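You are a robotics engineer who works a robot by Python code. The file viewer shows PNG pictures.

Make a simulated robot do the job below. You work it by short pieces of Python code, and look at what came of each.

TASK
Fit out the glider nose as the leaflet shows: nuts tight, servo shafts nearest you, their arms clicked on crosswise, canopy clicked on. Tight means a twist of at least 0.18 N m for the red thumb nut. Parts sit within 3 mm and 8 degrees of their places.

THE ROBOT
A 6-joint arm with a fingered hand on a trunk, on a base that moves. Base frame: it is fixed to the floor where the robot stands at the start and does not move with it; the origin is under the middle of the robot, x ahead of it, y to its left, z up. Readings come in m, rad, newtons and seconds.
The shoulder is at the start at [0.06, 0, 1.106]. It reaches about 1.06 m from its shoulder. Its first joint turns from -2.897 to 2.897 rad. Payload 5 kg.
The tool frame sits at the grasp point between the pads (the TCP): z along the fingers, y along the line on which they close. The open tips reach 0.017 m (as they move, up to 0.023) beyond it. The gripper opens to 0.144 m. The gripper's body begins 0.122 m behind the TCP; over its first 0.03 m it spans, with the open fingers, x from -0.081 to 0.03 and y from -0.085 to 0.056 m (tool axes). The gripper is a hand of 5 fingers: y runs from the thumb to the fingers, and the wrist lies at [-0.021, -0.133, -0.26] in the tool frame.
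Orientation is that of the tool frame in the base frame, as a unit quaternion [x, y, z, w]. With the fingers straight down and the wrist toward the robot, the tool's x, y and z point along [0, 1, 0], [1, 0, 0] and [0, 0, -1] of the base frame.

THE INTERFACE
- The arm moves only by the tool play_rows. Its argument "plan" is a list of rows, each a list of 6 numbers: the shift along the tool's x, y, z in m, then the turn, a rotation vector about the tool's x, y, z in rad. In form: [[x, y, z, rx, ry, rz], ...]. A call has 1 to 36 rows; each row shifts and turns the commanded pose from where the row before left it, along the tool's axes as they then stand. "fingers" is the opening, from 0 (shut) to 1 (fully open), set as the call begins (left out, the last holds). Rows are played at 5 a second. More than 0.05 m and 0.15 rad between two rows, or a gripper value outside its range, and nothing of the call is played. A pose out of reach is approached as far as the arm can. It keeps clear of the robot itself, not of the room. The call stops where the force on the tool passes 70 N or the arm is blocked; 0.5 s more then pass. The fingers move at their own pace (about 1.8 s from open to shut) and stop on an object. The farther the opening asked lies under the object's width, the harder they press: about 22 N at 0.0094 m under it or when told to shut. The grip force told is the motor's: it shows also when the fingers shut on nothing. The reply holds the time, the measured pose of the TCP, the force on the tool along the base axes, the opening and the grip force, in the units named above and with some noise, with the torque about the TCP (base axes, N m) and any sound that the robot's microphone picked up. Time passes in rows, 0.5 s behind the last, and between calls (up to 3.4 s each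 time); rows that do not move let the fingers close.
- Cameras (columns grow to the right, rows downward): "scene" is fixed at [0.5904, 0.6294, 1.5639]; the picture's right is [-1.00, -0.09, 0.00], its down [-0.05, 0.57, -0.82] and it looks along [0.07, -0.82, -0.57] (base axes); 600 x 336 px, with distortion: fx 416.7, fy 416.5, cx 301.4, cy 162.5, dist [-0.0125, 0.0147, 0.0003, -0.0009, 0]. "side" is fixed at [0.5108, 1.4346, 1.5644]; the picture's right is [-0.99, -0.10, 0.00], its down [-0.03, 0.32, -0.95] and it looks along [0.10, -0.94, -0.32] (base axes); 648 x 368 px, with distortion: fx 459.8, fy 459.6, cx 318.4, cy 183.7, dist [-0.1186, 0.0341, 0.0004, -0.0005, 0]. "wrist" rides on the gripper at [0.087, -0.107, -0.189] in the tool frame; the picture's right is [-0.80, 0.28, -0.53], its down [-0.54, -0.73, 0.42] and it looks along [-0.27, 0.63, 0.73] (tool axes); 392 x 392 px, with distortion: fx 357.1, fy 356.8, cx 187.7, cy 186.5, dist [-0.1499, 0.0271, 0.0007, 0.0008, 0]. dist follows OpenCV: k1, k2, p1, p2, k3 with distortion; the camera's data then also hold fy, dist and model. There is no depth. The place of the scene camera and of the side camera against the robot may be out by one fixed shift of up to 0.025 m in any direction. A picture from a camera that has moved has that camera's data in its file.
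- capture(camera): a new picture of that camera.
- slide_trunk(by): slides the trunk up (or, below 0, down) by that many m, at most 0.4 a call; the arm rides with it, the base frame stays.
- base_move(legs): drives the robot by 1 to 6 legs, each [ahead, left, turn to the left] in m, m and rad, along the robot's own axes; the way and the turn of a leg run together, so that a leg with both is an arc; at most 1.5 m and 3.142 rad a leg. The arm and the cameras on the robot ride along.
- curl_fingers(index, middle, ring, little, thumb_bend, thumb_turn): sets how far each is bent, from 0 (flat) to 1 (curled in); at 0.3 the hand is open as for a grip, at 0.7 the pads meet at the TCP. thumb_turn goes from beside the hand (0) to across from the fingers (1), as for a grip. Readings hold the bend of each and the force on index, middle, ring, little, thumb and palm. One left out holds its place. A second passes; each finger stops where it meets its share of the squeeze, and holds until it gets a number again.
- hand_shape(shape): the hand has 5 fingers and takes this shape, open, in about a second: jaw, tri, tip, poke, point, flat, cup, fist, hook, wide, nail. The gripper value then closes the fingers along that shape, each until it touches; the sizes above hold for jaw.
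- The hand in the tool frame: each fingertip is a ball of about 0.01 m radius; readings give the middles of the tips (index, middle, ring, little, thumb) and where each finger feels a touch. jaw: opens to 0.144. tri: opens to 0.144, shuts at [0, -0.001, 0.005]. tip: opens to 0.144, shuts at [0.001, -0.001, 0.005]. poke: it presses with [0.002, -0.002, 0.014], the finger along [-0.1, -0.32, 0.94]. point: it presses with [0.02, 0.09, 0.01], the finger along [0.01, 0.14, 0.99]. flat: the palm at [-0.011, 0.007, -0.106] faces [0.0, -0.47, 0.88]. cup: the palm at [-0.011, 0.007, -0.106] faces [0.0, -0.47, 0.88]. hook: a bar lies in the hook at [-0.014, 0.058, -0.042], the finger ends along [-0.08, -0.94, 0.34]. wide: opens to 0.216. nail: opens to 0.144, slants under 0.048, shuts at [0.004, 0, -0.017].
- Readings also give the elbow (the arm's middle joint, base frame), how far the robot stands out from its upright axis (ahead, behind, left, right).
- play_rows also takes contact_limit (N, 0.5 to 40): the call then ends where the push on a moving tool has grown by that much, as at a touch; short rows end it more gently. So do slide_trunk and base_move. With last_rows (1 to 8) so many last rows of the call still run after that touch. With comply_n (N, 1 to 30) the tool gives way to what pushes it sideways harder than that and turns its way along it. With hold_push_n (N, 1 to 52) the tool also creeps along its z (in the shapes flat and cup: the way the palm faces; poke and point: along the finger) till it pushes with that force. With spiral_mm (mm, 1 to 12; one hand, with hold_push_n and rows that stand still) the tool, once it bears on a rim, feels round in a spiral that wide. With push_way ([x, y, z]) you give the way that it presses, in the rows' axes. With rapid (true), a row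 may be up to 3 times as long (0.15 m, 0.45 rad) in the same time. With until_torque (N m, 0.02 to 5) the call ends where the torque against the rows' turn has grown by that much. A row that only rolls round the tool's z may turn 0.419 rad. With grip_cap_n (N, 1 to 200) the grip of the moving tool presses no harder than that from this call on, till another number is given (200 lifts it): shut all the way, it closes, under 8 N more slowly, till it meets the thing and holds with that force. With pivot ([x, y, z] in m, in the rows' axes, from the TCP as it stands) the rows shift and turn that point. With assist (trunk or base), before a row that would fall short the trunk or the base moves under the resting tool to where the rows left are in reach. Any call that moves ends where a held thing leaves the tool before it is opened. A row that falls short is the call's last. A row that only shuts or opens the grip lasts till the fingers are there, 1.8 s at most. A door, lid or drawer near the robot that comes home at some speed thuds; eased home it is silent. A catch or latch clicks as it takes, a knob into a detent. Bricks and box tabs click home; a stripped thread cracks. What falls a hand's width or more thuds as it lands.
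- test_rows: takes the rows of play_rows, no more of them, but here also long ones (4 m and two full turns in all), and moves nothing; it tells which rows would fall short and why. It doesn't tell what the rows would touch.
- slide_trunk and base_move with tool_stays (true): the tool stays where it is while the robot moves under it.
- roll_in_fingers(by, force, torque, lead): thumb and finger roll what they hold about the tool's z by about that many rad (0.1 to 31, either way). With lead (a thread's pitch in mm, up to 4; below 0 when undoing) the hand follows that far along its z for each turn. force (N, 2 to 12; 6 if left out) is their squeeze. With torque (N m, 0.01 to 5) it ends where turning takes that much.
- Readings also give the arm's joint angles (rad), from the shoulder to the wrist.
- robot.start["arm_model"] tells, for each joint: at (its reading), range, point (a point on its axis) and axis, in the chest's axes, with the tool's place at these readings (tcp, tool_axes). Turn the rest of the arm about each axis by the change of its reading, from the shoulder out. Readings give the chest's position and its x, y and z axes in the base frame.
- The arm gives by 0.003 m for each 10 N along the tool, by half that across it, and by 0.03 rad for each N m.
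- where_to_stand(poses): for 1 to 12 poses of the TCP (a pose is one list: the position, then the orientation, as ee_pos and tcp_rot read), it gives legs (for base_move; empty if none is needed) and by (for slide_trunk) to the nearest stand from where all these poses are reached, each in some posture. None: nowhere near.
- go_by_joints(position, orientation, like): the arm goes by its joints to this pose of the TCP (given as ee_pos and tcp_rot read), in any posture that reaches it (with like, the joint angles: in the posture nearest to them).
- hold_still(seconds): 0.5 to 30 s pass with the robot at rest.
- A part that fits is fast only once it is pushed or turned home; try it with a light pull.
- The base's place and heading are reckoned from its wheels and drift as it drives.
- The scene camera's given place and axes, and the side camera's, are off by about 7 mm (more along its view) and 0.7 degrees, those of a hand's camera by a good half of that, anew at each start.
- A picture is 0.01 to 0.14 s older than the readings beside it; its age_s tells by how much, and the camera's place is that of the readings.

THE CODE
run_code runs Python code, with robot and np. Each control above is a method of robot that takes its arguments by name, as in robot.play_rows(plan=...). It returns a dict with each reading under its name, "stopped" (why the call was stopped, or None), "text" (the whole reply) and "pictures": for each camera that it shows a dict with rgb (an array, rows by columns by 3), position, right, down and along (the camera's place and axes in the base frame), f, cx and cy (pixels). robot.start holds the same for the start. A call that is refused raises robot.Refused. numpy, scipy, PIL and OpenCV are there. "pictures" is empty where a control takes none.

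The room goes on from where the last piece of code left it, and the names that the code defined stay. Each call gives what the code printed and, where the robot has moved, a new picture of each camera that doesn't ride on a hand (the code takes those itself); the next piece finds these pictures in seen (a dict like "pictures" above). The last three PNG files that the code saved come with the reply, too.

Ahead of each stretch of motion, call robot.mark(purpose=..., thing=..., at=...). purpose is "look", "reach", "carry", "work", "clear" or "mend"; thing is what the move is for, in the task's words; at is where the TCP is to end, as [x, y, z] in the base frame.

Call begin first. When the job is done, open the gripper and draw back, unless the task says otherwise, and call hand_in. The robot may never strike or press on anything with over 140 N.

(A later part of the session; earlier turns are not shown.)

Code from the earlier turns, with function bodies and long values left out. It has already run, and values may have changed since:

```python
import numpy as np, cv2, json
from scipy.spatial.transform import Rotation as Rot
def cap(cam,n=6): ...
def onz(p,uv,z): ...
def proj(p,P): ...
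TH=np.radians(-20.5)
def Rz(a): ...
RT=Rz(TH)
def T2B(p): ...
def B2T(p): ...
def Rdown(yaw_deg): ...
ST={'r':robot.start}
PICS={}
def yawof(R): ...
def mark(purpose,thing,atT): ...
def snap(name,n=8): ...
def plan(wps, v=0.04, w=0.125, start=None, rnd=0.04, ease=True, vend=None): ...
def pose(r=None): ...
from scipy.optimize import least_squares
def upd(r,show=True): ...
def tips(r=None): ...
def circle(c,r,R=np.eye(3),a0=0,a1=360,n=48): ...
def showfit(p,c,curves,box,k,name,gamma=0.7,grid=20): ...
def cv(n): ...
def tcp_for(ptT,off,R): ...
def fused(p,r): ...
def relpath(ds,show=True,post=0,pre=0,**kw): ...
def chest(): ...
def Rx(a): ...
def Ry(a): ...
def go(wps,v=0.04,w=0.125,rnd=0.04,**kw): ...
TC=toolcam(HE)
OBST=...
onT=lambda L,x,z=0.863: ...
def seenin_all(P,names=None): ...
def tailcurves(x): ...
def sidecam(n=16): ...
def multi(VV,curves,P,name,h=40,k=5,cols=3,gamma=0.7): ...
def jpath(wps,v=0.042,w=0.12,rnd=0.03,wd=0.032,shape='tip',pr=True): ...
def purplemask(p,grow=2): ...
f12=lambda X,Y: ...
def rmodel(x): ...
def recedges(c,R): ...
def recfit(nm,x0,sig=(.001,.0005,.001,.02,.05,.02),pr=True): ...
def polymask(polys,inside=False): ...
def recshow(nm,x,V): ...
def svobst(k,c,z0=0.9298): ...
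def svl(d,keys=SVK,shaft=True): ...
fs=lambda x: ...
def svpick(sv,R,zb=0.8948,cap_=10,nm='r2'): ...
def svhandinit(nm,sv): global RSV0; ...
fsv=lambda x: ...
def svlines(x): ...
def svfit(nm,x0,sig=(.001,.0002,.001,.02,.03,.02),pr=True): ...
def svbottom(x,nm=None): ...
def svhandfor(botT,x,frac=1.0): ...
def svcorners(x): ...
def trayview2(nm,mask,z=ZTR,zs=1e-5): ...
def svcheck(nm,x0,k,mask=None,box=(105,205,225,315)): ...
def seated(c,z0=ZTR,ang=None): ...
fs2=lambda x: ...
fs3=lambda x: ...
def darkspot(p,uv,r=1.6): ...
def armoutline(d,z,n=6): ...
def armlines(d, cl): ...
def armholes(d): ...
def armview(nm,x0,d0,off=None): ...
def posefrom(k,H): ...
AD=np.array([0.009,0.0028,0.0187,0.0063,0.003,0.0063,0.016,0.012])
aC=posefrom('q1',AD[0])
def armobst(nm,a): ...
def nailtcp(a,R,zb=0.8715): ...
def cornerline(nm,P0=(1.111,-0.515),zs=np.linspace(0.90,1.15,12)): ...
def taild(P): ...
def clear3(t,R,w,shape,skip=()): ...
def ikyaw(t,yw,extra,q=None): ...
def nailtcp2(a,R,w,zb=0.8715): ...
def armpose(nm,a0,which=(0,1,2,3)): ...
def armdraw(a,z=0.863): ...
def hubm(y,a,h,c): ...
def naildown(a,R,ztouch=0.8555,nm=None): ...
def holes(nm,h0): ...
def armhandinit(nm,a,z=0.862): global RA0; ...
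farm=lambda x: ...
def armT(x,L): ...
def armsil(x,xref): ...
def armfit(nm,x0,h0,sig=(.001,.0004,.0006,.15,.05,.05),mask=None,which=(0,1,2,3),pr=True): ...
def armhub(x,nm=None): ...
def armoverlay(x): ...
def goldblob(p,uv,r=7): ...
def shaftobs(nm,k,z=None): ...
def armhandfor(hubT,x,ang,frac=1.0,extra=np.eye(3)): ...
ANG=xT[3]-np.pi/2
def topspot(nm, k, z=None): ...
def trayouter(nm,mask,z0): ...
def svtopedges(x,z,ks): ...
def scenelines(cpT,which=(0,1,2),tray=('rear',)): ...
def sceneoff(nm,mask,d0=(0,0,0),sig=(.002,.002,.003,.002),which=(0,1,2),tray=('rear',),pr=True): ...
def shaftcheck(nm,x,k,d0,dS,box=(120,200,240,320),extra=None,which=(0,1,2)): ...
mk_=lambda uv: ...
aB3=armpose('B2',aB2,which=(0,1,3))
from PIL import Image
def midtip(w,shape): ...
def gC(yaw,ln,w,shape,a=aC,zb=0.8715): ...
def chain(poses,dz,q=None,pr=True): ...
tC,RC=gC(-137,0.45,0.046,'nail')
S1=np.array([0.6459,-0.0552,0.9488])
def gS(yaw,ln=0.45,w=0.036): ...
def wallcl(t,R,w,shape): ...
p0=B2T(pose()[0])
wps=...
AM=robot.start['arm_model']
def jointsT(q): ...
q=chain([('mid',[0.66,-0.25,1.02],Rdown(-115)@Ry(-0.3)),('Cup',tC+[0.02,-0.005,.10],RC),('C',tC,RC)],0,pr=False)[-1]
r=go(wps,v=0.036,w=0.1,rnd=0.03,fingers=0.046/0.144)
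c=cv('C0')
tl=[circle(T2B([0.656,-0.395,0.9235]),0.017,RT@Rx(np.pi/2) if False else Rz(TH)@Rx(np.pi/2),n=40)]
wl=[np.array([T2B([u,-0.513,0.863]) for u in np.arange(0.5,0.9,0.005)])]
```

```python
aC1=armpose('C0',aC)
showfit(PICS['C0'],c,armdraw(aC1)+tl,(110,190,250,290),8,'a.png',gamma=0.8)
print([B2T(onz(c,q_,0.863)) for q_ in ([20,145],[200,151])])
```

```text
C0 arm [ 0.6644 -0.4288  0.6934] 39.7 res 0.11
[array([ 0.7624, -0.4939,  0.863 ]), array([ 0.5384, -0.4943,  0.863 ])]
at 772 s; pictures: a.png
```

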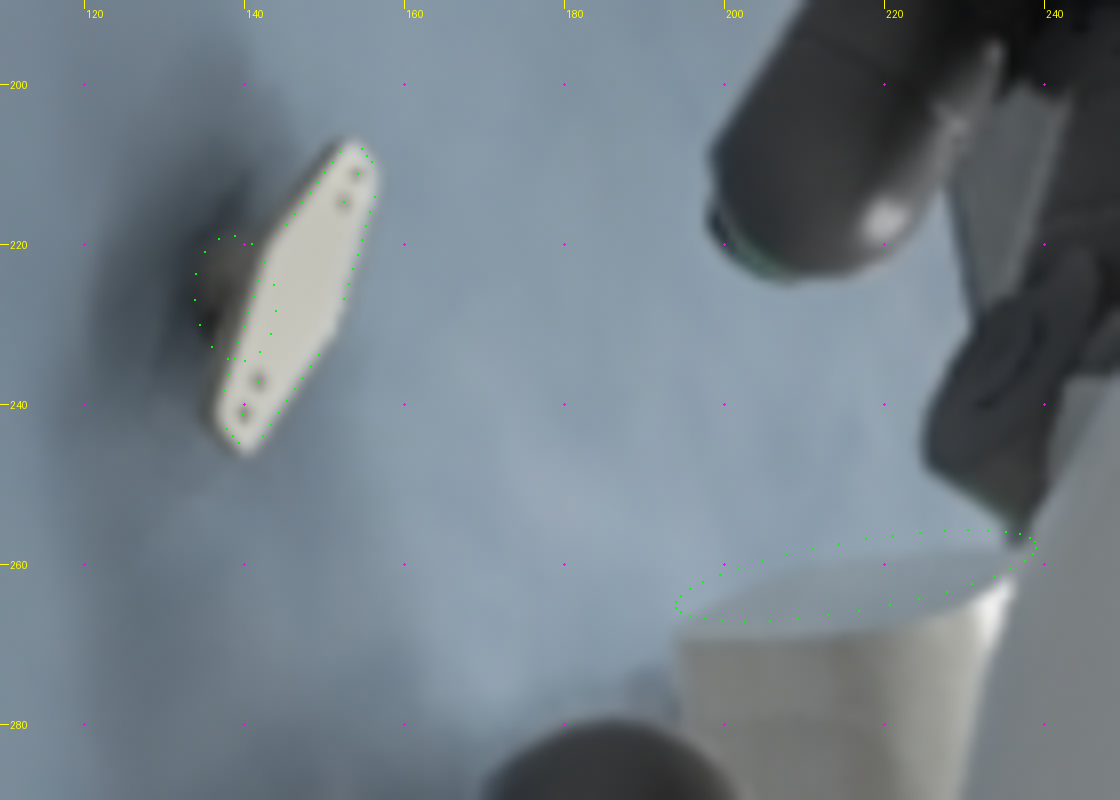

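```python
def gC2(a,yaw,ln=0.47,zb=0.8725,rx=-0.022):
    r=ST['r'];m=(np.array(r['fingertips'][0])+r['fingertips'][4])/2+[0.0005,0,0]
    R=Rdown(yaw)@Rx(rx)@Ry(-ln);return tcp_for([a[0],a[1],zb],m,R),R
aC2=np.array([0.6634,-0.4287,aC1[2]])
tC,RC=gC2(aC2,-139.5);d_=B2T(RC@(np.array(r['fingertips'][4])-r['fingertips'][0]));print(tC,np.degrees(np.arctan2(d_[1],d_[0])),d_)
wps=[(tC+[0.014,0.005,0.04],RC),(tC+[0.003,0.001,0.016],RC)]
for p_,R_ in plan(wps,0.012,0.06,rnd=0.01): print(B2T(p_),clear3(B2T(p_),R_,0.048,'nail',skip=('armC',))[:3])
print(clear3(tC,RC,0.048,'nail',skip=('armC',))[:3])
r=go(wps,v=0.012,w=0.06,rnd=0.01,contact_limit=4);snap('C1');c=cv('C1')
aC3=armpose('C1',aC1)
showfit(PICS['C1'],c,armdraw(aC3)+tl,(130,190,300,320),7,'a.png',gamma=0.8)
```

```text
[ 0.6564 -0.4221  0.8585] 39.64106022389938 [ 0.0531  0.044  -0.0006]
[ 0.6816 -0.4072  0.9132] [(21, 'tail', 'curl'), (25, 'wallR', 'palm'), (40, 'hoodR2', 'th1')]
[ 0.6753 -0.4128  0.9049] [(18, 'wallR', 'palm'), (19, 'tail', 'curl'), (40, 'band', 'th1')]
[ 0.6696 -0.417   0.896 ] [(13, 'wallR', 'palm'), (15, 'tail', 'curl'), (39, 'band', 'th1')]
[ 0.6647 -0.4192  0.8859] [(11, 'wallR', 'palm'), (12, 'tail', 'curl'), (32, 'board', 'th1')]
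[ 0.6611 -0.4205  0.8781] [(10, 'wallR', 'palm'), (12, 'tail', 'curl'), (27, 'board', 'th1')]
[ 0.6594 -0.4211  0.8745] [(9, 'wallR', 'palm'), (13, 'tail', 'curl'), (24, 'board', 'th1')]
[(8, 'tail', 'curl'), (8, 'wallR', 'palm'), (18, 'board', 'th1')]
t774.9 T [ 0.6577 -0.4221  0.8756] yaw -139.6 z [-0.314  0.331] F [-0.3  0.6 -0.4] Tq [ 0.01 -0.01  0.  ] w 0.0436 gf 0.1 ff [0.0, 0.0, 0.0, 0.0, 0.0, 0.0] 
C1 arm [ 0.664  -0.4288  0.6951] 39.8 res 0.17
at 775 s; pictures: scene, side, a.png
```

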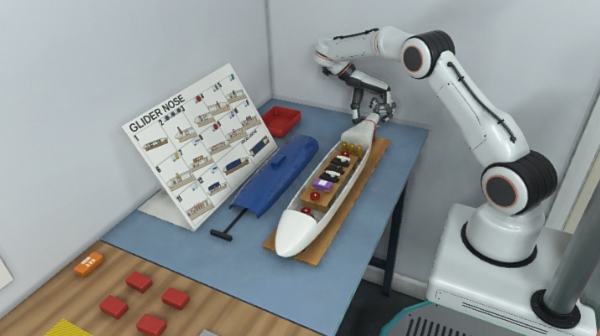

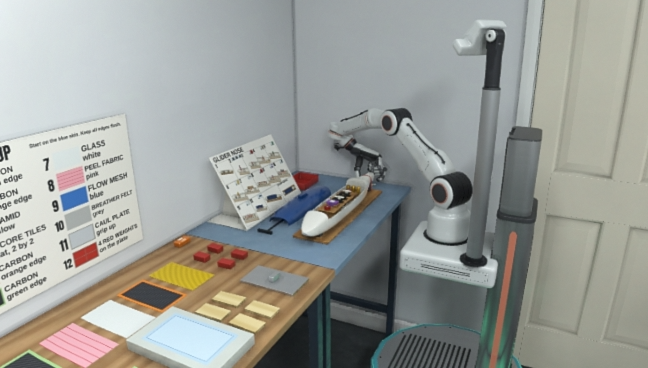

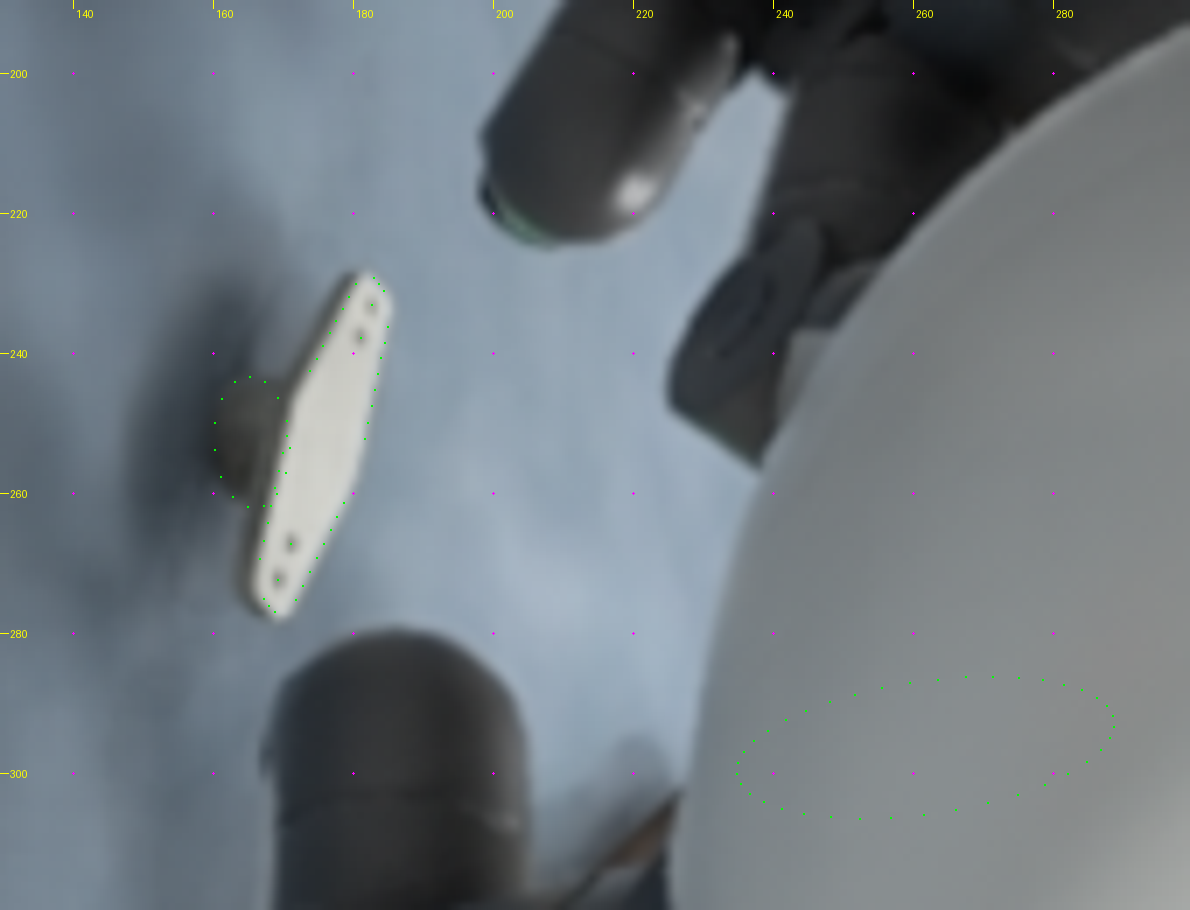

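```python
Hs={}
for nm,a_ in (('C0',aC1),('C1',aC3)):
    c=cv(nm);Hs[nm]=holes(nm,proj(c,onT(armholes(AD),a_)))
for nms in (['C0'],['C1'],['C0','C1']):
    s=least_squares(lambda x:np.concatenate([(proj(cv(nm),onT(armholes(AD),x[:3],x[3]))-Hs[nm]).ravel() for nm in nms])/0.12,np.r_[aC3,0.863],x_scale=[.001,.001,.01,.001]);print(nms,s.x,np.sqrt(np.diag(np.linalg.inv(s.jac.T@s.jac))),np.abs(s.fun).max()*.12)
pp,RR=pose();r=ST['r'];print([B2T(pp+RR@np.array(r['fingertips'][i])) for i in (0,4)])
```

```text
['C0'] [ 0.6631 -0.4287  0.6961  0.8619] [0.001  0.0001 0.0045 0.0008] 0.07077035995996539
['C1'] [ 0.6628 -0.4285  0.6991  0.8621] [0.0008 0.0002 0.0045 0.0005] 0.11721887300308254
['C0', 'C1'] [ 0.6641 -0.4288  0.6945  0.8629] [0.0003 0.0001 0.0029 0.0002] 0.24901914304109599
[array([ 0.6378, -0.4503,  0.8903]), array([ 0.691 , -0.4064,  0.8893])]
at 775 s; pictures: none, as the robot has not moved
```

```python
r=relpath([[-0.0006,-0.0001,-0.004],[-0.0005,0,-0.004],[0,0,-0.003]]+[[0,0,-0.002]]*6,contact_limit=3);tips();snap('C2');c=cv('C2')
pp,RR=pose();print([B2T(pp+RR@np.array(r['fingertips'][i])) for i in (0,4)])
aC4=armpose('C2',aC3,which=(0,1,2))
showfit(PICS['C2'],c,armdraw(aC4),(150,190,260,310),9,'a.png',gamma=0.8)
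```

```text
t776.9 T [ 0.6571 -0.4227  0.8588] yaw -139.6 z [-0.313  0.33 ] F [ 0.1 -0.1  0.2] Tq [ 0.01 -0.01  0.03] w 0.0439 gf 0.0 ff [0.1, 0.0, 0.0, 0.1, 0.6, 0.0] STOP:stopped in row 7: the force on the tool changed by as much as was asked; the commanded pose now lies on the row's line, as far along as the tool got
    ['touch: [-, -, -, -, [0.0101, -0.0275, -0.007]]', "stopped in row 7: the force on the tool changed by as much as was asked; the commanded pose now lies on the row's line, as far along as the tool got"]
tips [0.0014, 0.0338, -0.0162] [0.0019, -0.0342, -0.0178] mid [-0.012, -0.0061, -0.0672]
[array([ 0.6373, -0.4509,  0.8735]), array([ 0.6898, -0.4077,  0.8728])]
C2 arm [ 0.6649 -0.4289  0.6939] 39.8 res 0.13
at 777 s; pictures: scene, side, a.png
```

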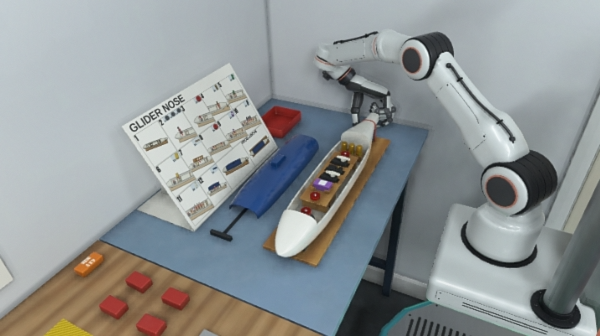

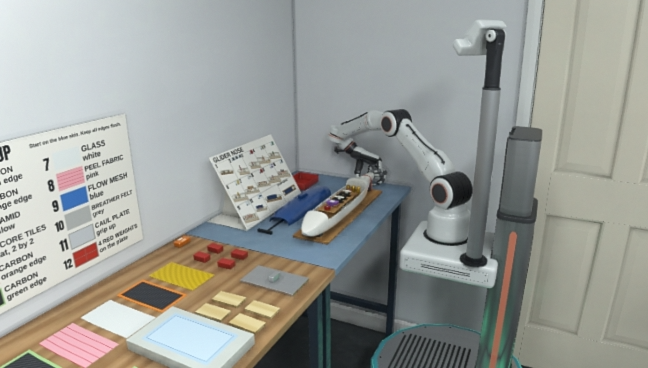

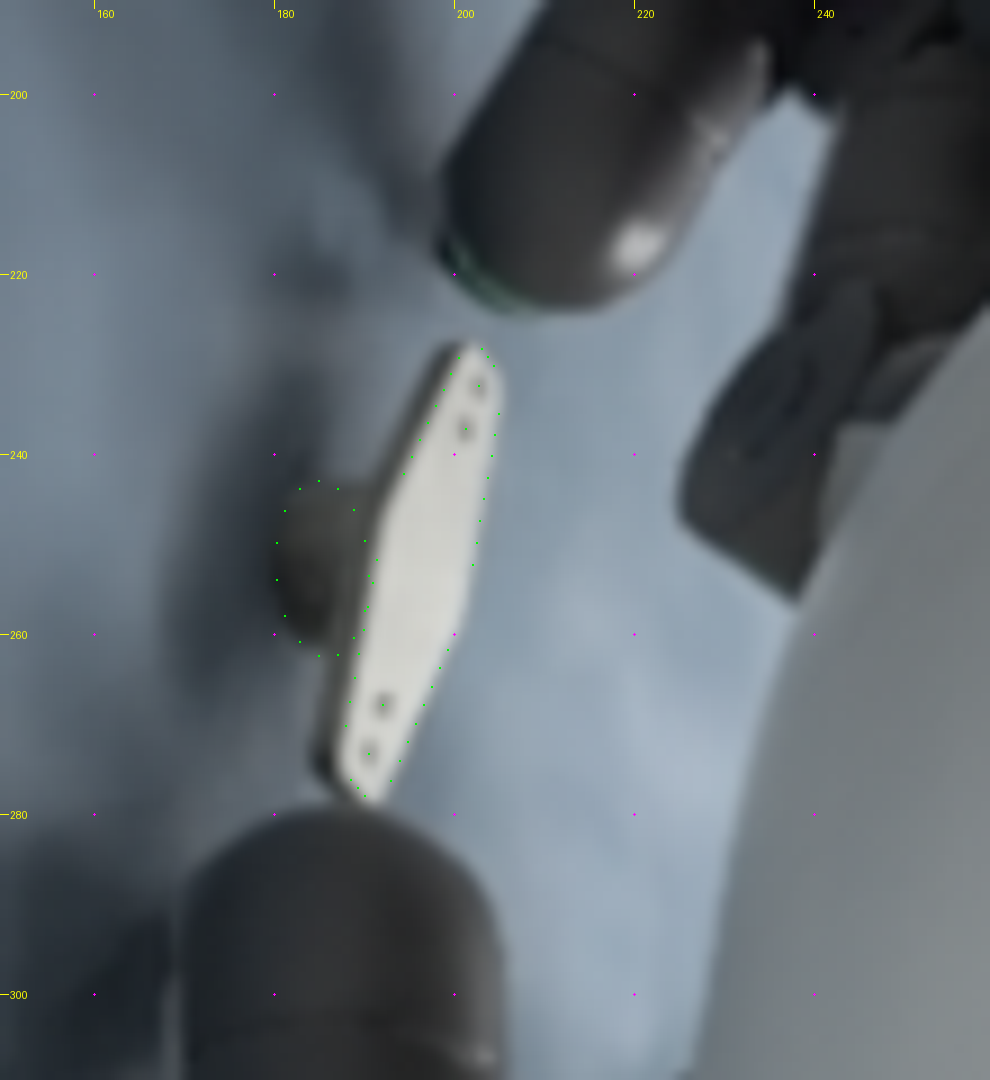

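```python
Hs['C2']=holes('C2',proj(c,onT(armholes(AD),aC4)))
for nms in (['C2'],['C1','C2'],['C0','C1','C2']):
    s=least_squares(lambda x:np.concatenate([(proj(cv(nm),onT(armholes(AD),x[:3],x[3]))-Hs[nm]).ravel() for nm in nms])/0.12,np.r_[aC3,0.863],x_scale=[.001,.001,.01,.001]);print(nms,s.x,np.sqrt(np.diag(np.linalg.inv(s.jac.T@s.jac))),np.abs(s.fun).max()*.12)
pp,RR=fused(PICS['C2'],PICS['C2']['r']);print('touch',B2T(pp+RR@np.array([0.0101,-0.0275,-0.007])))
ti,tt=[B2T(pp+RR@np.array(r['fingertips'][i])) for i in (0,4)]
for z in (0.861,0.862,0.863):
    s=least_squares(lambda x:(proj(c,onT(armholes(AD),x,z))-Hs['C2']).ravel(),aC4,x_scale=[.001,.001,.01]);a_=s.x
    Rl=Rz(a_[2]);print(z,a_,'tips in arm frame',((ti-[a_[0],a_[1],z+AD[0]])@Rl*1000).round(1),((tt-[a_[0],a_[1],z+AD[0]])@Rl*1000).round(1))
# same numbers for arm B at its pinch
pp,RR=fused(PICS['B2'],PICS['B2']['r']);rb=PICS['B2']['r'];print([((B2T(pp+RR@np.array(rb['fingertips'][i]))-[aB3[0],aB3[1],0.863+AD[0]])@Rz(aB3[2])*1000).round(1) for i in (0,4)])
```

```text
['C2'] [ 0.6637 -0.4285  0.6956  0.8623] [0.0008 0.0002 0.0047 0.0005] 0.09103400715778776
['C1', 'C2'] [ 0.6616 -0.4281  0.7027  0.8612] [0.0005 0.0001 0.0031 0.0003] 0.3193453905909678
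['C0', 'C1', 'C2'] [ 0.6636 -0.4286  0.696   0.8624] [0.0002 0.0001 0.0023 0.0002] 0.4181686762074719
touch [ 0.686  -0.4141  0.8597]
0.861 [ 0.6616 -0.428   0.703 ] tips in arm frame [-33.4  -1.7   3.8] [34.6 -2.7  3.1]
0.862 [ 0.6633 -0.4284  0.6972] tips in arm frame [-34.4  -0.5   2.8] [33.7 -1.2  2.1]
0.863 [ 0.6649 -0.4288  0.6914] tips in arm frame [-35.4   0.6   1.8] [32.7  0.4  1.1]
[array([  1.8, -14.2,  -0.9]), array([ 0.1, 14.2,  1. ])]
at 777 s; pictures: none, as the robot has not moved
```

```python
r=upd(robot.play_rows(plan=[[0.]*6]*6,hold_push_n=3,fingers=0,grip_cap_n=5));tips();snap('C3');c=cv('C3')
aC5=armpose('C3',aC4,which=(0,1,2))
showfit(PICS['C3'],c,armdraw(aC5),(150,190,260,310),9,'a.png',gamma=0.8)
pp,RR=pose();print([B2T(pp+RR@np.array(r['fingertips'][i])) for i in (0,4)])
```

```text
t779.4 T [ 0.6567 -0.4221  0.8588] yaw -139.6 z [-0.312  0.327] F [ 0.6 -1.1  2.9] Tq [ 0.01 -0.04 -0.02] w 0.0321 gf 5.1 ff [4.3, 0.1, 0.1, 0.1, 4.4, 0.1] 
    ['mean force: [-0.05, -0.25, 3.02]', 'touch: [[0.0048, 0.0181, -0.0134], -, -, -, [0.0042, -0.0195, -0.0138]]']
tips [0.0029, 0.0251, -0.0161] [0.0026, -0.0276, -0.0201] mid [-0.0115, -0.0029, -0.0807]
C3 arm [ 0.671  -0.4311  0.7071] 40.5 res 0.95
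[array([ 0.6443, -0.4457,  0.8725]), array([ 0.6854, -0.4126,  0.8748])]
at 779 s; pictures: scene, side, a.png
```

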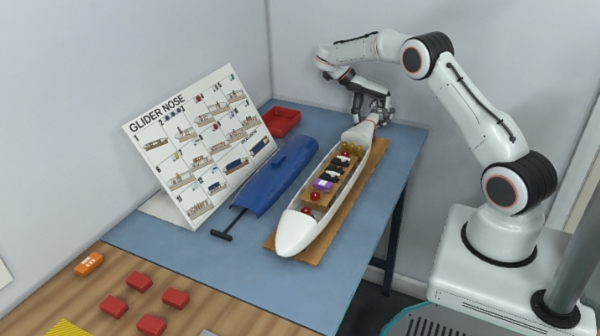

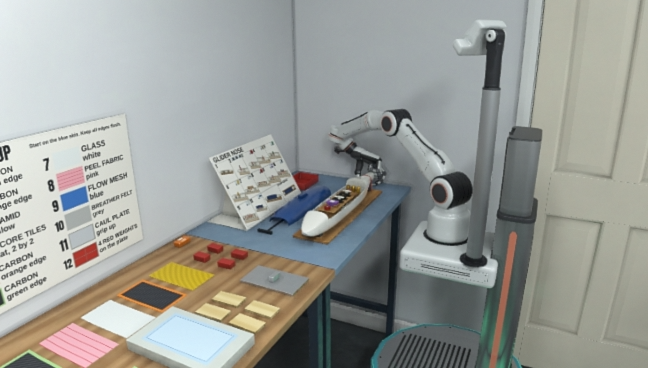

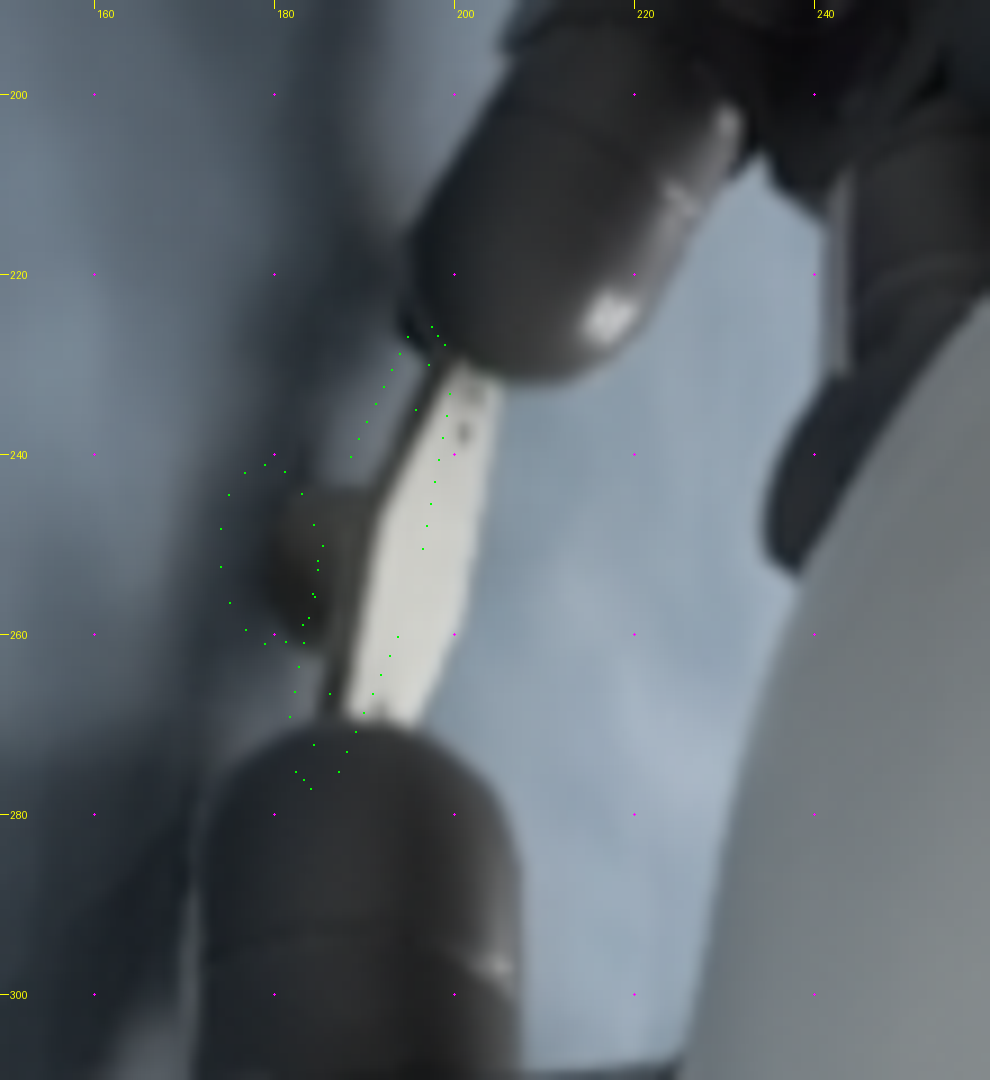

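```python
aC5=np.array([0.6637,-0.4285,0.6956])
xC0=armhandinit('C2',aC5,z=0.8623);print(xC0)
mark('carry','servo arm',[S1[0],S1[1],0.94])
r=relpath([[0,0,0.002],[0,0,0.002],[0.0005,0,0.002],[0.0005,0,0.002]]);tips();snap('C4')
showfit(PICS['C4'],TC,armoverlay(xC0),(150,190,260,310),9,'a.png',gamma=0.7)
```

```text
[ 0.0022 -0.0009 -0.0148  0.      0.      0.    ]
t780.5 T [ 0.6566 -0.4219  0.8649] yaw -139.6 z [-0.314  0.329] F [ 0.4 -0.1 -0.6] Tq [-0.04  0.    0.  ] w 0.0321 gf 5.3 ff [2.5, 0.1, 0.0, 0.1, 2.8, 0.0] 
    ['touch: [[0.0036, 0.0178, -0.0119], -, -, -, [0.0047, -0.0201, -0.013]]']
tips [0.0029, 0.0251, -0.0161] [0.0025, -0.028, -0.0184] mid [-0.0115, -0.0029, -0.0807]
at 781 s; pictures: scene, side, a.png
```

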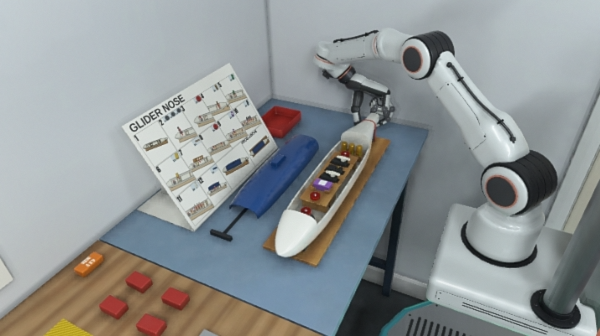

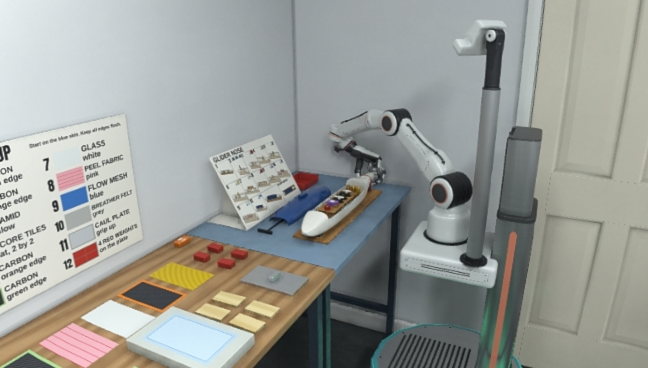

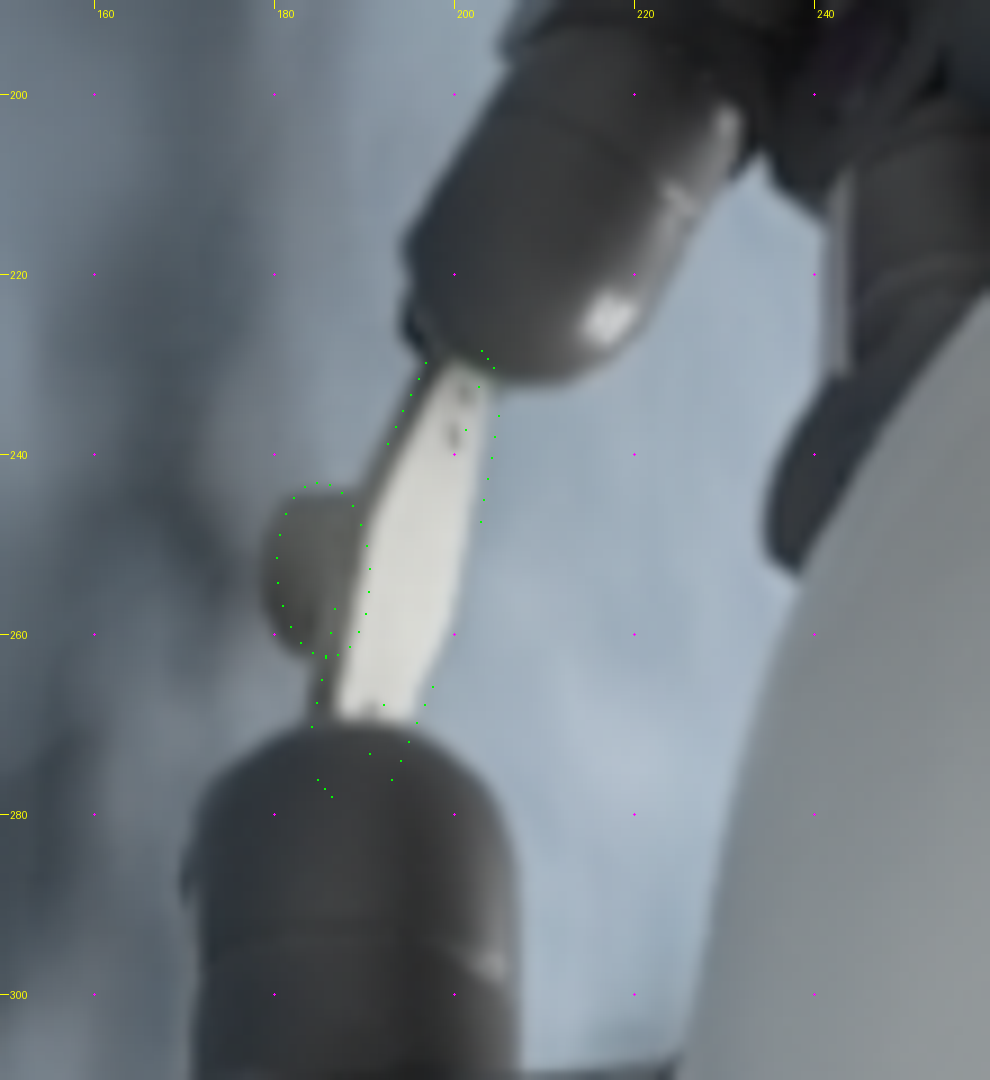

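```python
snap('C4b')
d_=np.abs(PICS['C4b']['rgbf']-PICS['C4']['rgbf']).mean(2)[225:275,170:210];print(d_.max(),d_.mean())
mkC=lambda uv:(uv[:,1]>233.5)&(uv[:,1]<267.5)
for nm in ('C4','C4b'):
    xC,hC=armfit(nm,xC0+[0,0,0.001,0,0,0],np.array([[200,238.]]),sig=(.001,.0006,.001,.15,.05,.05),mask=mkC,which=(2,) if proj(TC,armT(xC0,armholes(AD)))[2,1]<245 else (1,));print(hC)
print(proj(TC,armT(xC0,armholes(AD))))
showfit(PICS['C4b'],TC,armoverlay(xC),(165,215,225,285),14,'a.png',gamma=0.7)
```

```text
2.8333333 1.0507293
C4 arm [ 0.0024 -0.001  -0.0135 -0.0215  0.0045 -0.0004] sd [0.0003 0.0005 0.0007 0.0246 0.0253 0.0368] n 15
[[199.8841 237.8441]]
C4b arm [ 0.0024 -0.001  -0.0135 -0.0254  0.0038 -0.0002] sd [0.0003 0.0005 0.0007 0.0244 0.0251 0.0369] n 15
[[199.8882 237.8613]]
[[190.5647 273.2861]
 [192.2031 267.8269]
 [201.3321 237.2837]
 [202.7435 232.5426]]
at 781 s; pictures: a.png
```

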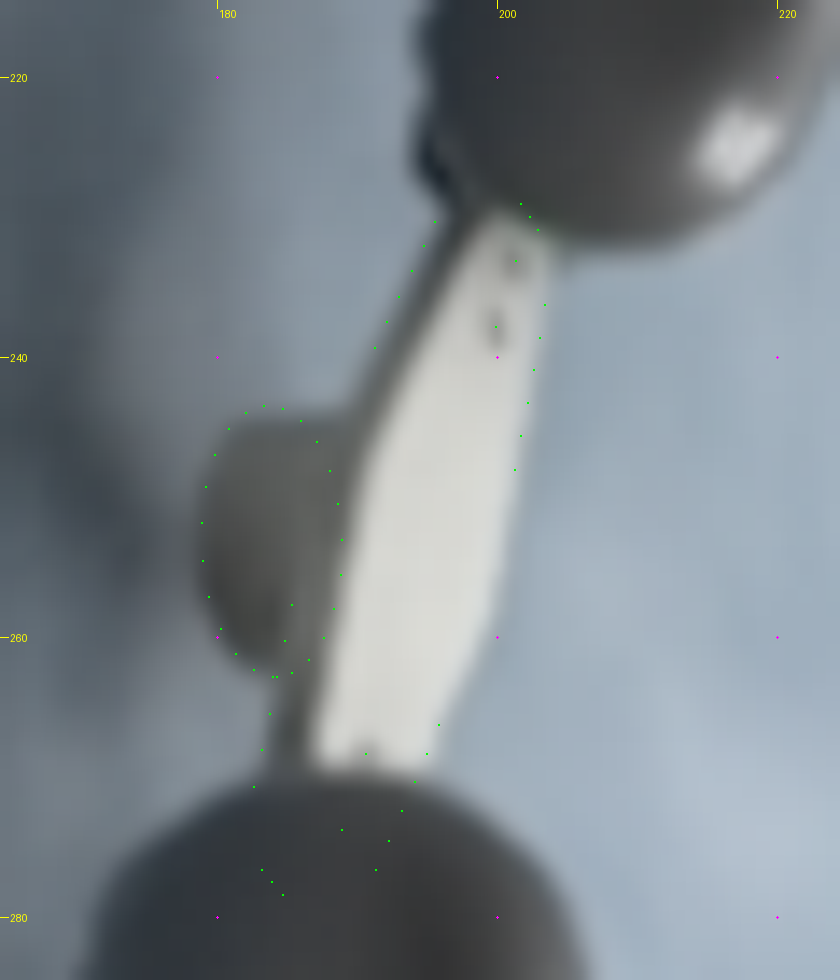

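```python
OBST.pop('armC',None)
print(armhub(xC,'C4b'))
tS,RS=armhandfor(S1,xC,ANG+np.pi,frac=0.5);print(tS,yawof(RS),B2T(RS[:,2]))
print(clear3(tS-[0,0,0.0048],RS,0.033,'nail')[:5])
p0=B2T(pose()[0]);L_=lambda y:Rdown(y)@Rx(-0.022)@Ry(-0.47)
wpsA=[(p0+[0.003,0.001,0.010],None),(p0+[0.014,0.005,0.034],None),(p0+[0.03,0.016,0.058],None)]
wpsB=[([0.70,-0.37,0.97],L_(-125)),([0.695,-0.26,0.992],L_(-72)),([0.67,-0.13,0.985],L_(-18)),(tS+[0.002,-0.012,0.026],RS),(tS+[0,0,0.013],RS)]
jpath(wpsA+wpsB,v=0.03,w=0.125,rnd=0.025,wd=0.033,shape='nail')
```

```text
(array([ 0.6631, -0.4275,  0.8671]), array([-0.0129,  0.0229,  0.9997]), np.float64(39.83919611344589))
[ 0.6473 -0.0637  0.9467] 0.8291504404480953 [ 0.0296 -0.4649 -0.8849]
[(3, 'S1', 'idx1'), (14, 'S1s', 'th1'), (17, 'rimN', 'th1'), (20, 'S2', 'idx1'), (21, 'A2', 'th1')]
[ 0.6623 -0.4199  0.8803] -140 [ 0.53  0.88  1.04 -1.38  2.35  0.9 ] 0.06 [(7, 'tail', 'curl'), (11, 'wallR', 'palm')]
[ 0.6758 -0.4129  0.9062] -140 [ 0.51  0.89  0.96 -1.48  2.48  0.78] 0.13 [(15, 'tail', 'curl'), (18, 'wallR', 'palm')]
[ 0.6876 -0.4003  0.9294] -137 [ 0.48  0.88  0.93 -1.55  2.55  0.69] 0.09 [(16, 'tail', 'idx1'), (31, 'wallR', 'palm')]
[ 0.6949 -0.3835  0.9523] -130 [ 0.43  0.81  0.98 -1.54  2.5   0.67] 0.06 [(20, 'tail', 'idx1'), (31, 'hoodR2', 'th1')]
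[ 0.6991 -0.3667  0.9686] -123 [ 0.38  0.74  1.07 -1.5   2.4   0.68] 0.1 [(36, 'tail', 'idx1'), (37, 'hoodR2', 'th1')]
[ 0.6992 -0.3519  0.9736] -116 [ 0.34  0.66  1.17 -1.45  2.27  0.72] 0.13 [(36, 'hoodR2', 'idx1'), (42, 'tail', 'idx1')]
[ 0.6985 -0.337   0.9766] -109 [ 0.3   0.59  1.28 -1.4   2.15  0.76] 0.12 [(32, 'hoodR2', 'idx1'), (35, 'hoodR1', 'th1')]
[ 0.6978 -0.3224  0.9795] -102 [ 0.26  0.52  1.38 -1.37  2.04  0.78] 0.11 [(31, 'hoodR1', 'th1'), (33, 'hoodR2', 'idx1')]
[ 0.6972 -0.3079  0.9824] -95 [ 0.22  0.46  1.47 -1.35  1.94  0.79] 0.1 [(29, 'hoodR1', 'th1'), (37, 'hoodR2', 'idx1')]
[ 0.6965 -0.293   0.9854] -88 [ 0.17  0.39  1.56 -1.33  1.84  0.79] 0.1 [(32, 'hoodR1', 'th1'), (40, 'hoodR2', 'idx1')]
[ 0.6958 -0.2784  0.9883] -81 [ 0.14  0.33  1.64 -1.32  1.75  0.79] 0.09 [(34, 'hoodR1', 'th1'), (44, 'hoodR2', 'idx1')]
[ 0.6949 -0.2633  0.9909] -74 [ 0.1   0.26  1.72 -1.3   1.66  0.79] 0.09 [(37, 'hoodR1', 'th1'), (47, 'hoodR2', 'idx1')]
[ 0.6925 -0.2472  0.9913] -67 [ 0.06  0.2   1.81 -1.29  1.57  0.79] 0.09 [(37, 'hoodR1', 'th1'), (49, 'hoodR2', 'idx1')]
[ 0.6893 -0.2303  0.9904] -60 [ 0.02  0.13  1.89 -1.29  1.48  0.78] 0.09 [(37, 'hoodR1', 'idx1'), (55, 'hoodR2', 'idx1')]
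[ 0.686  -0.213   0.9895] -52 [-0.02  0.07  1.97 -1.28  1.39  0.77] 0.09 [(36, 'hoodR1', 'idx1'), (54, 'slug1', 'th1')]
[ 0.6827 -0.196   0.9886] -45 [-0.06  0.01  2.04 -1.27  1.31  0.76] 0.08 [(35, 'hoodR1', 'idx1'), (53, 'slug1', 'th1')]
[ 0.6794 -0.1787  0.9876] -38 [-0.09 -0.05  2.11 -1.26  1.23  0.74] 0.08 [(40, 'hoodR1', 'idx1'), (51, 'A0', 'th1')]
[ 0.6761 -0.1618  0.9867] -31 [-0.12 -0.11  2.17 -1.25  1.15  0.71] 0.08 [(45, 'A0', 'th1'), (50, 'S0s', 'th1')]
[ 0.6729 -0.1449  0.9858] -24 [-0.15 -0.17  2.23 -1.23  1.06  0.68] 0.08 [(41, 'A0', 'th1'), (46, 'S0s', 'th1')]
[ 0.6682 -0.1266  0.9838] -17 [-0.18 -0.23  2.29 -1.21  0.98  0.64] 0.08 [(35, 'A0', 'th1'), (39, 'S0s', 'th1')]
[ 0.6611 -0.1068  0.9798] -10 [-0.22 -0.29  2.36 -1.2   0.91  0.61] 0.08 [(30, 'A0', 'th1'), (34, 'S0s', 'th1')]
[ 0.6534 -0.086   0.9745] -3 [-0.25 -0.34  2.41 -1.18  0.83  0.57] 0.07 [(27, 'A0', 'th1'), (34, 'S1s', 'th1')]
[ 0.6485 -0.0707  0.9672] 1 [-0.29 -0.36  2.45 -1.19  0.8   0.58] 0.04 [(28, 'S1s', 'th1'), (29, 'A0', 'idx1')]
[ 0.6473 -0.0637  0.9597] 1 [-0.31 -0.35  2.46 -1.21  0.8   0.63] 0.05 [(21, 'S1', 'idx1'), (23, 'S1s', 'th1')]
max dq 0.13 min q2 -0.36 [(7, 'tail', 'curl'), (11, 'wallR', 'palm'), (21, 'S1', 'idx1'), (23, 'S1s', 'th1'), (27, 'A0', 'th1')] (True, 'every row is in reach\n')
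at 781 s; pictures: scene, side
```

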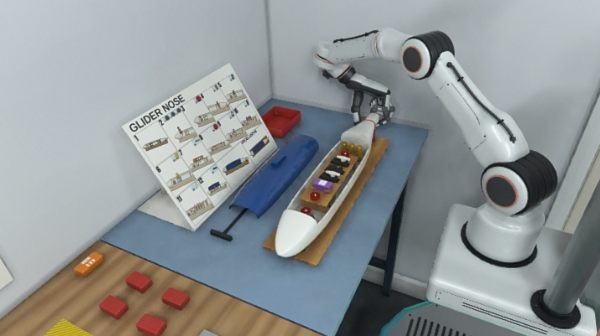

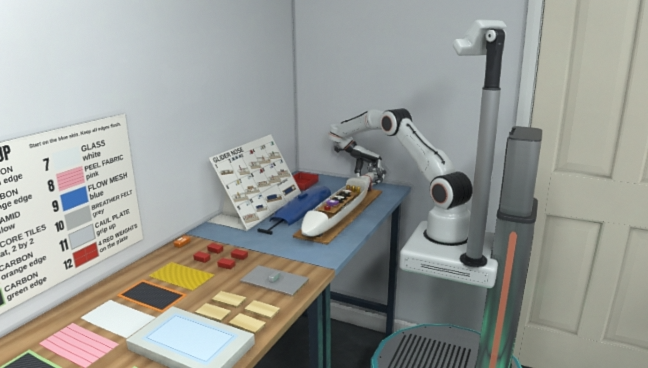

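```python
mark('carry','servo arm',tS)
r=go(wpsA,v=0.016,w=0.1,rnd=0.015);snap('C5',4)
h5=holes('C5',hC);print(h5-hC)
if np.abs(h5-hC).max()<0.6 and r['grip_width']>0.031:
    r=go(wpsB,v=0.03,w=0.125,rnd=0.025);snap('C6')
    print(holes('C6',hC)-hC)
    showfit(PICS['C6'],TC,armoverlay(xC),(100,170,260,330),7,'a.png',gamma=0.7)
else:
    showfit(PICS['C5'],TC,armoverlay(xC),(165,215,225,285),14,'a.png',gamma=0.7)
```

```text
t782.2 T [ 0.6867 -0.4056  0.9229] yaw -139.6 z [-0.314  0.328] F [0.7 0.2 0. ] Tq [ 0.02 -0.02  0.01] w 0.0321 gf 4.9 ff [2.6, 0.1, 0.0, 0.1, 2.7, 0.0] 
    ['touch: [[0.0046, 0.0177, -0.0124], -, -, -, [0.0035, -0.0203, -0.0132]]']
[[0.0067 0.2593]]
t784.9 T [ 0.695  -0.2595  0.9913] yaw -72.2 z [-0.429 -0.153] F [-0.6 -0.4 -1.7] Tq [-0.03 -0.03 -0.05] w 0.0164 gf 0.0 ff [0.0, 0.1, 0.0, 0.0, 0.0, 0.0] STOP:stopped in row 12: the held thing left the tool; the commanded pose is now the measured one
    ['heard: thud', 'stopped in row 12: the held thing left the tool; the commanded pose is now the measured one']
[[-2.7904 -0.4257]]
at 785 s; pictures: scene, side, a.png
```

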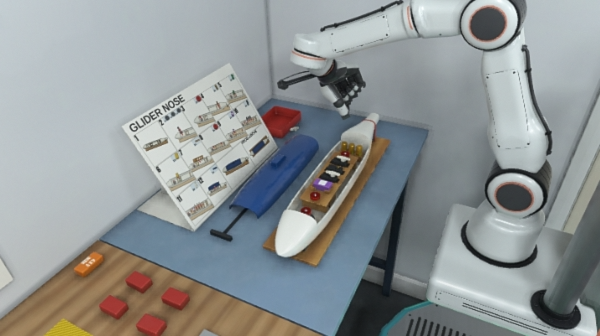

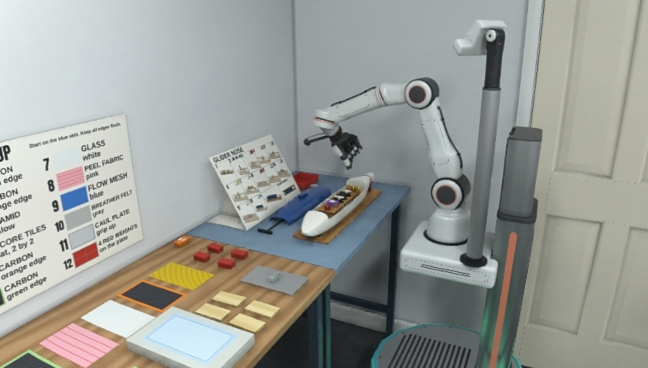

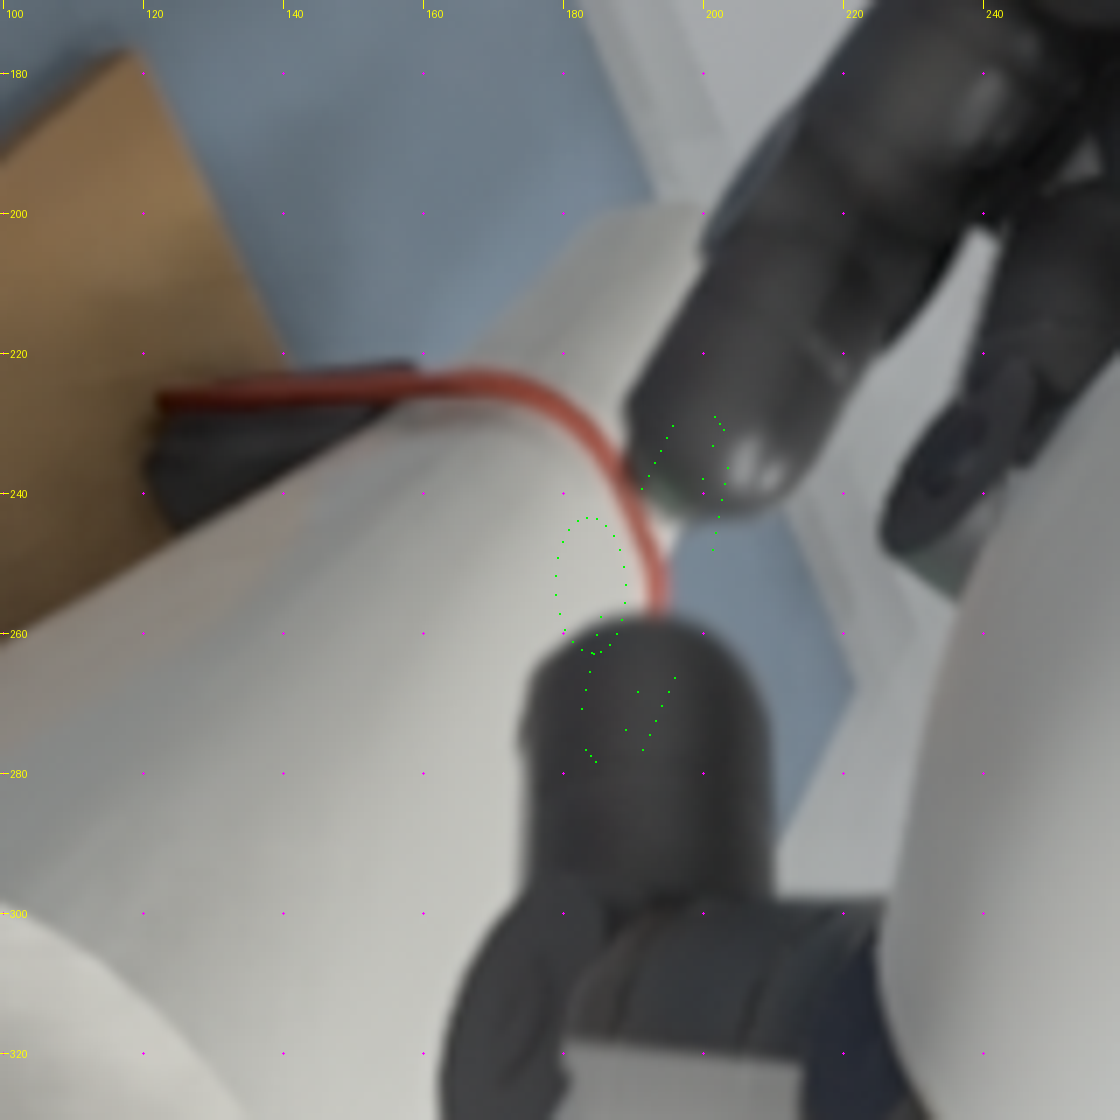

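```python
showfit(PICS['C6'],TC,[],(0,0,392,392),3,'a.png',gamma=0.8,grid=40)
ps=cap('scene',16)
im=ps['rgbf'][90:270,240:440];Image.fromarray(cv2.resize(np.clip(im,0,255).astype(np.uint8),None,fx=6,fy=6,interpolation=cv2.INTER_CUBIC)).save('b.png')
```

```text
at 785 s; pictures: a.png, b.png
```

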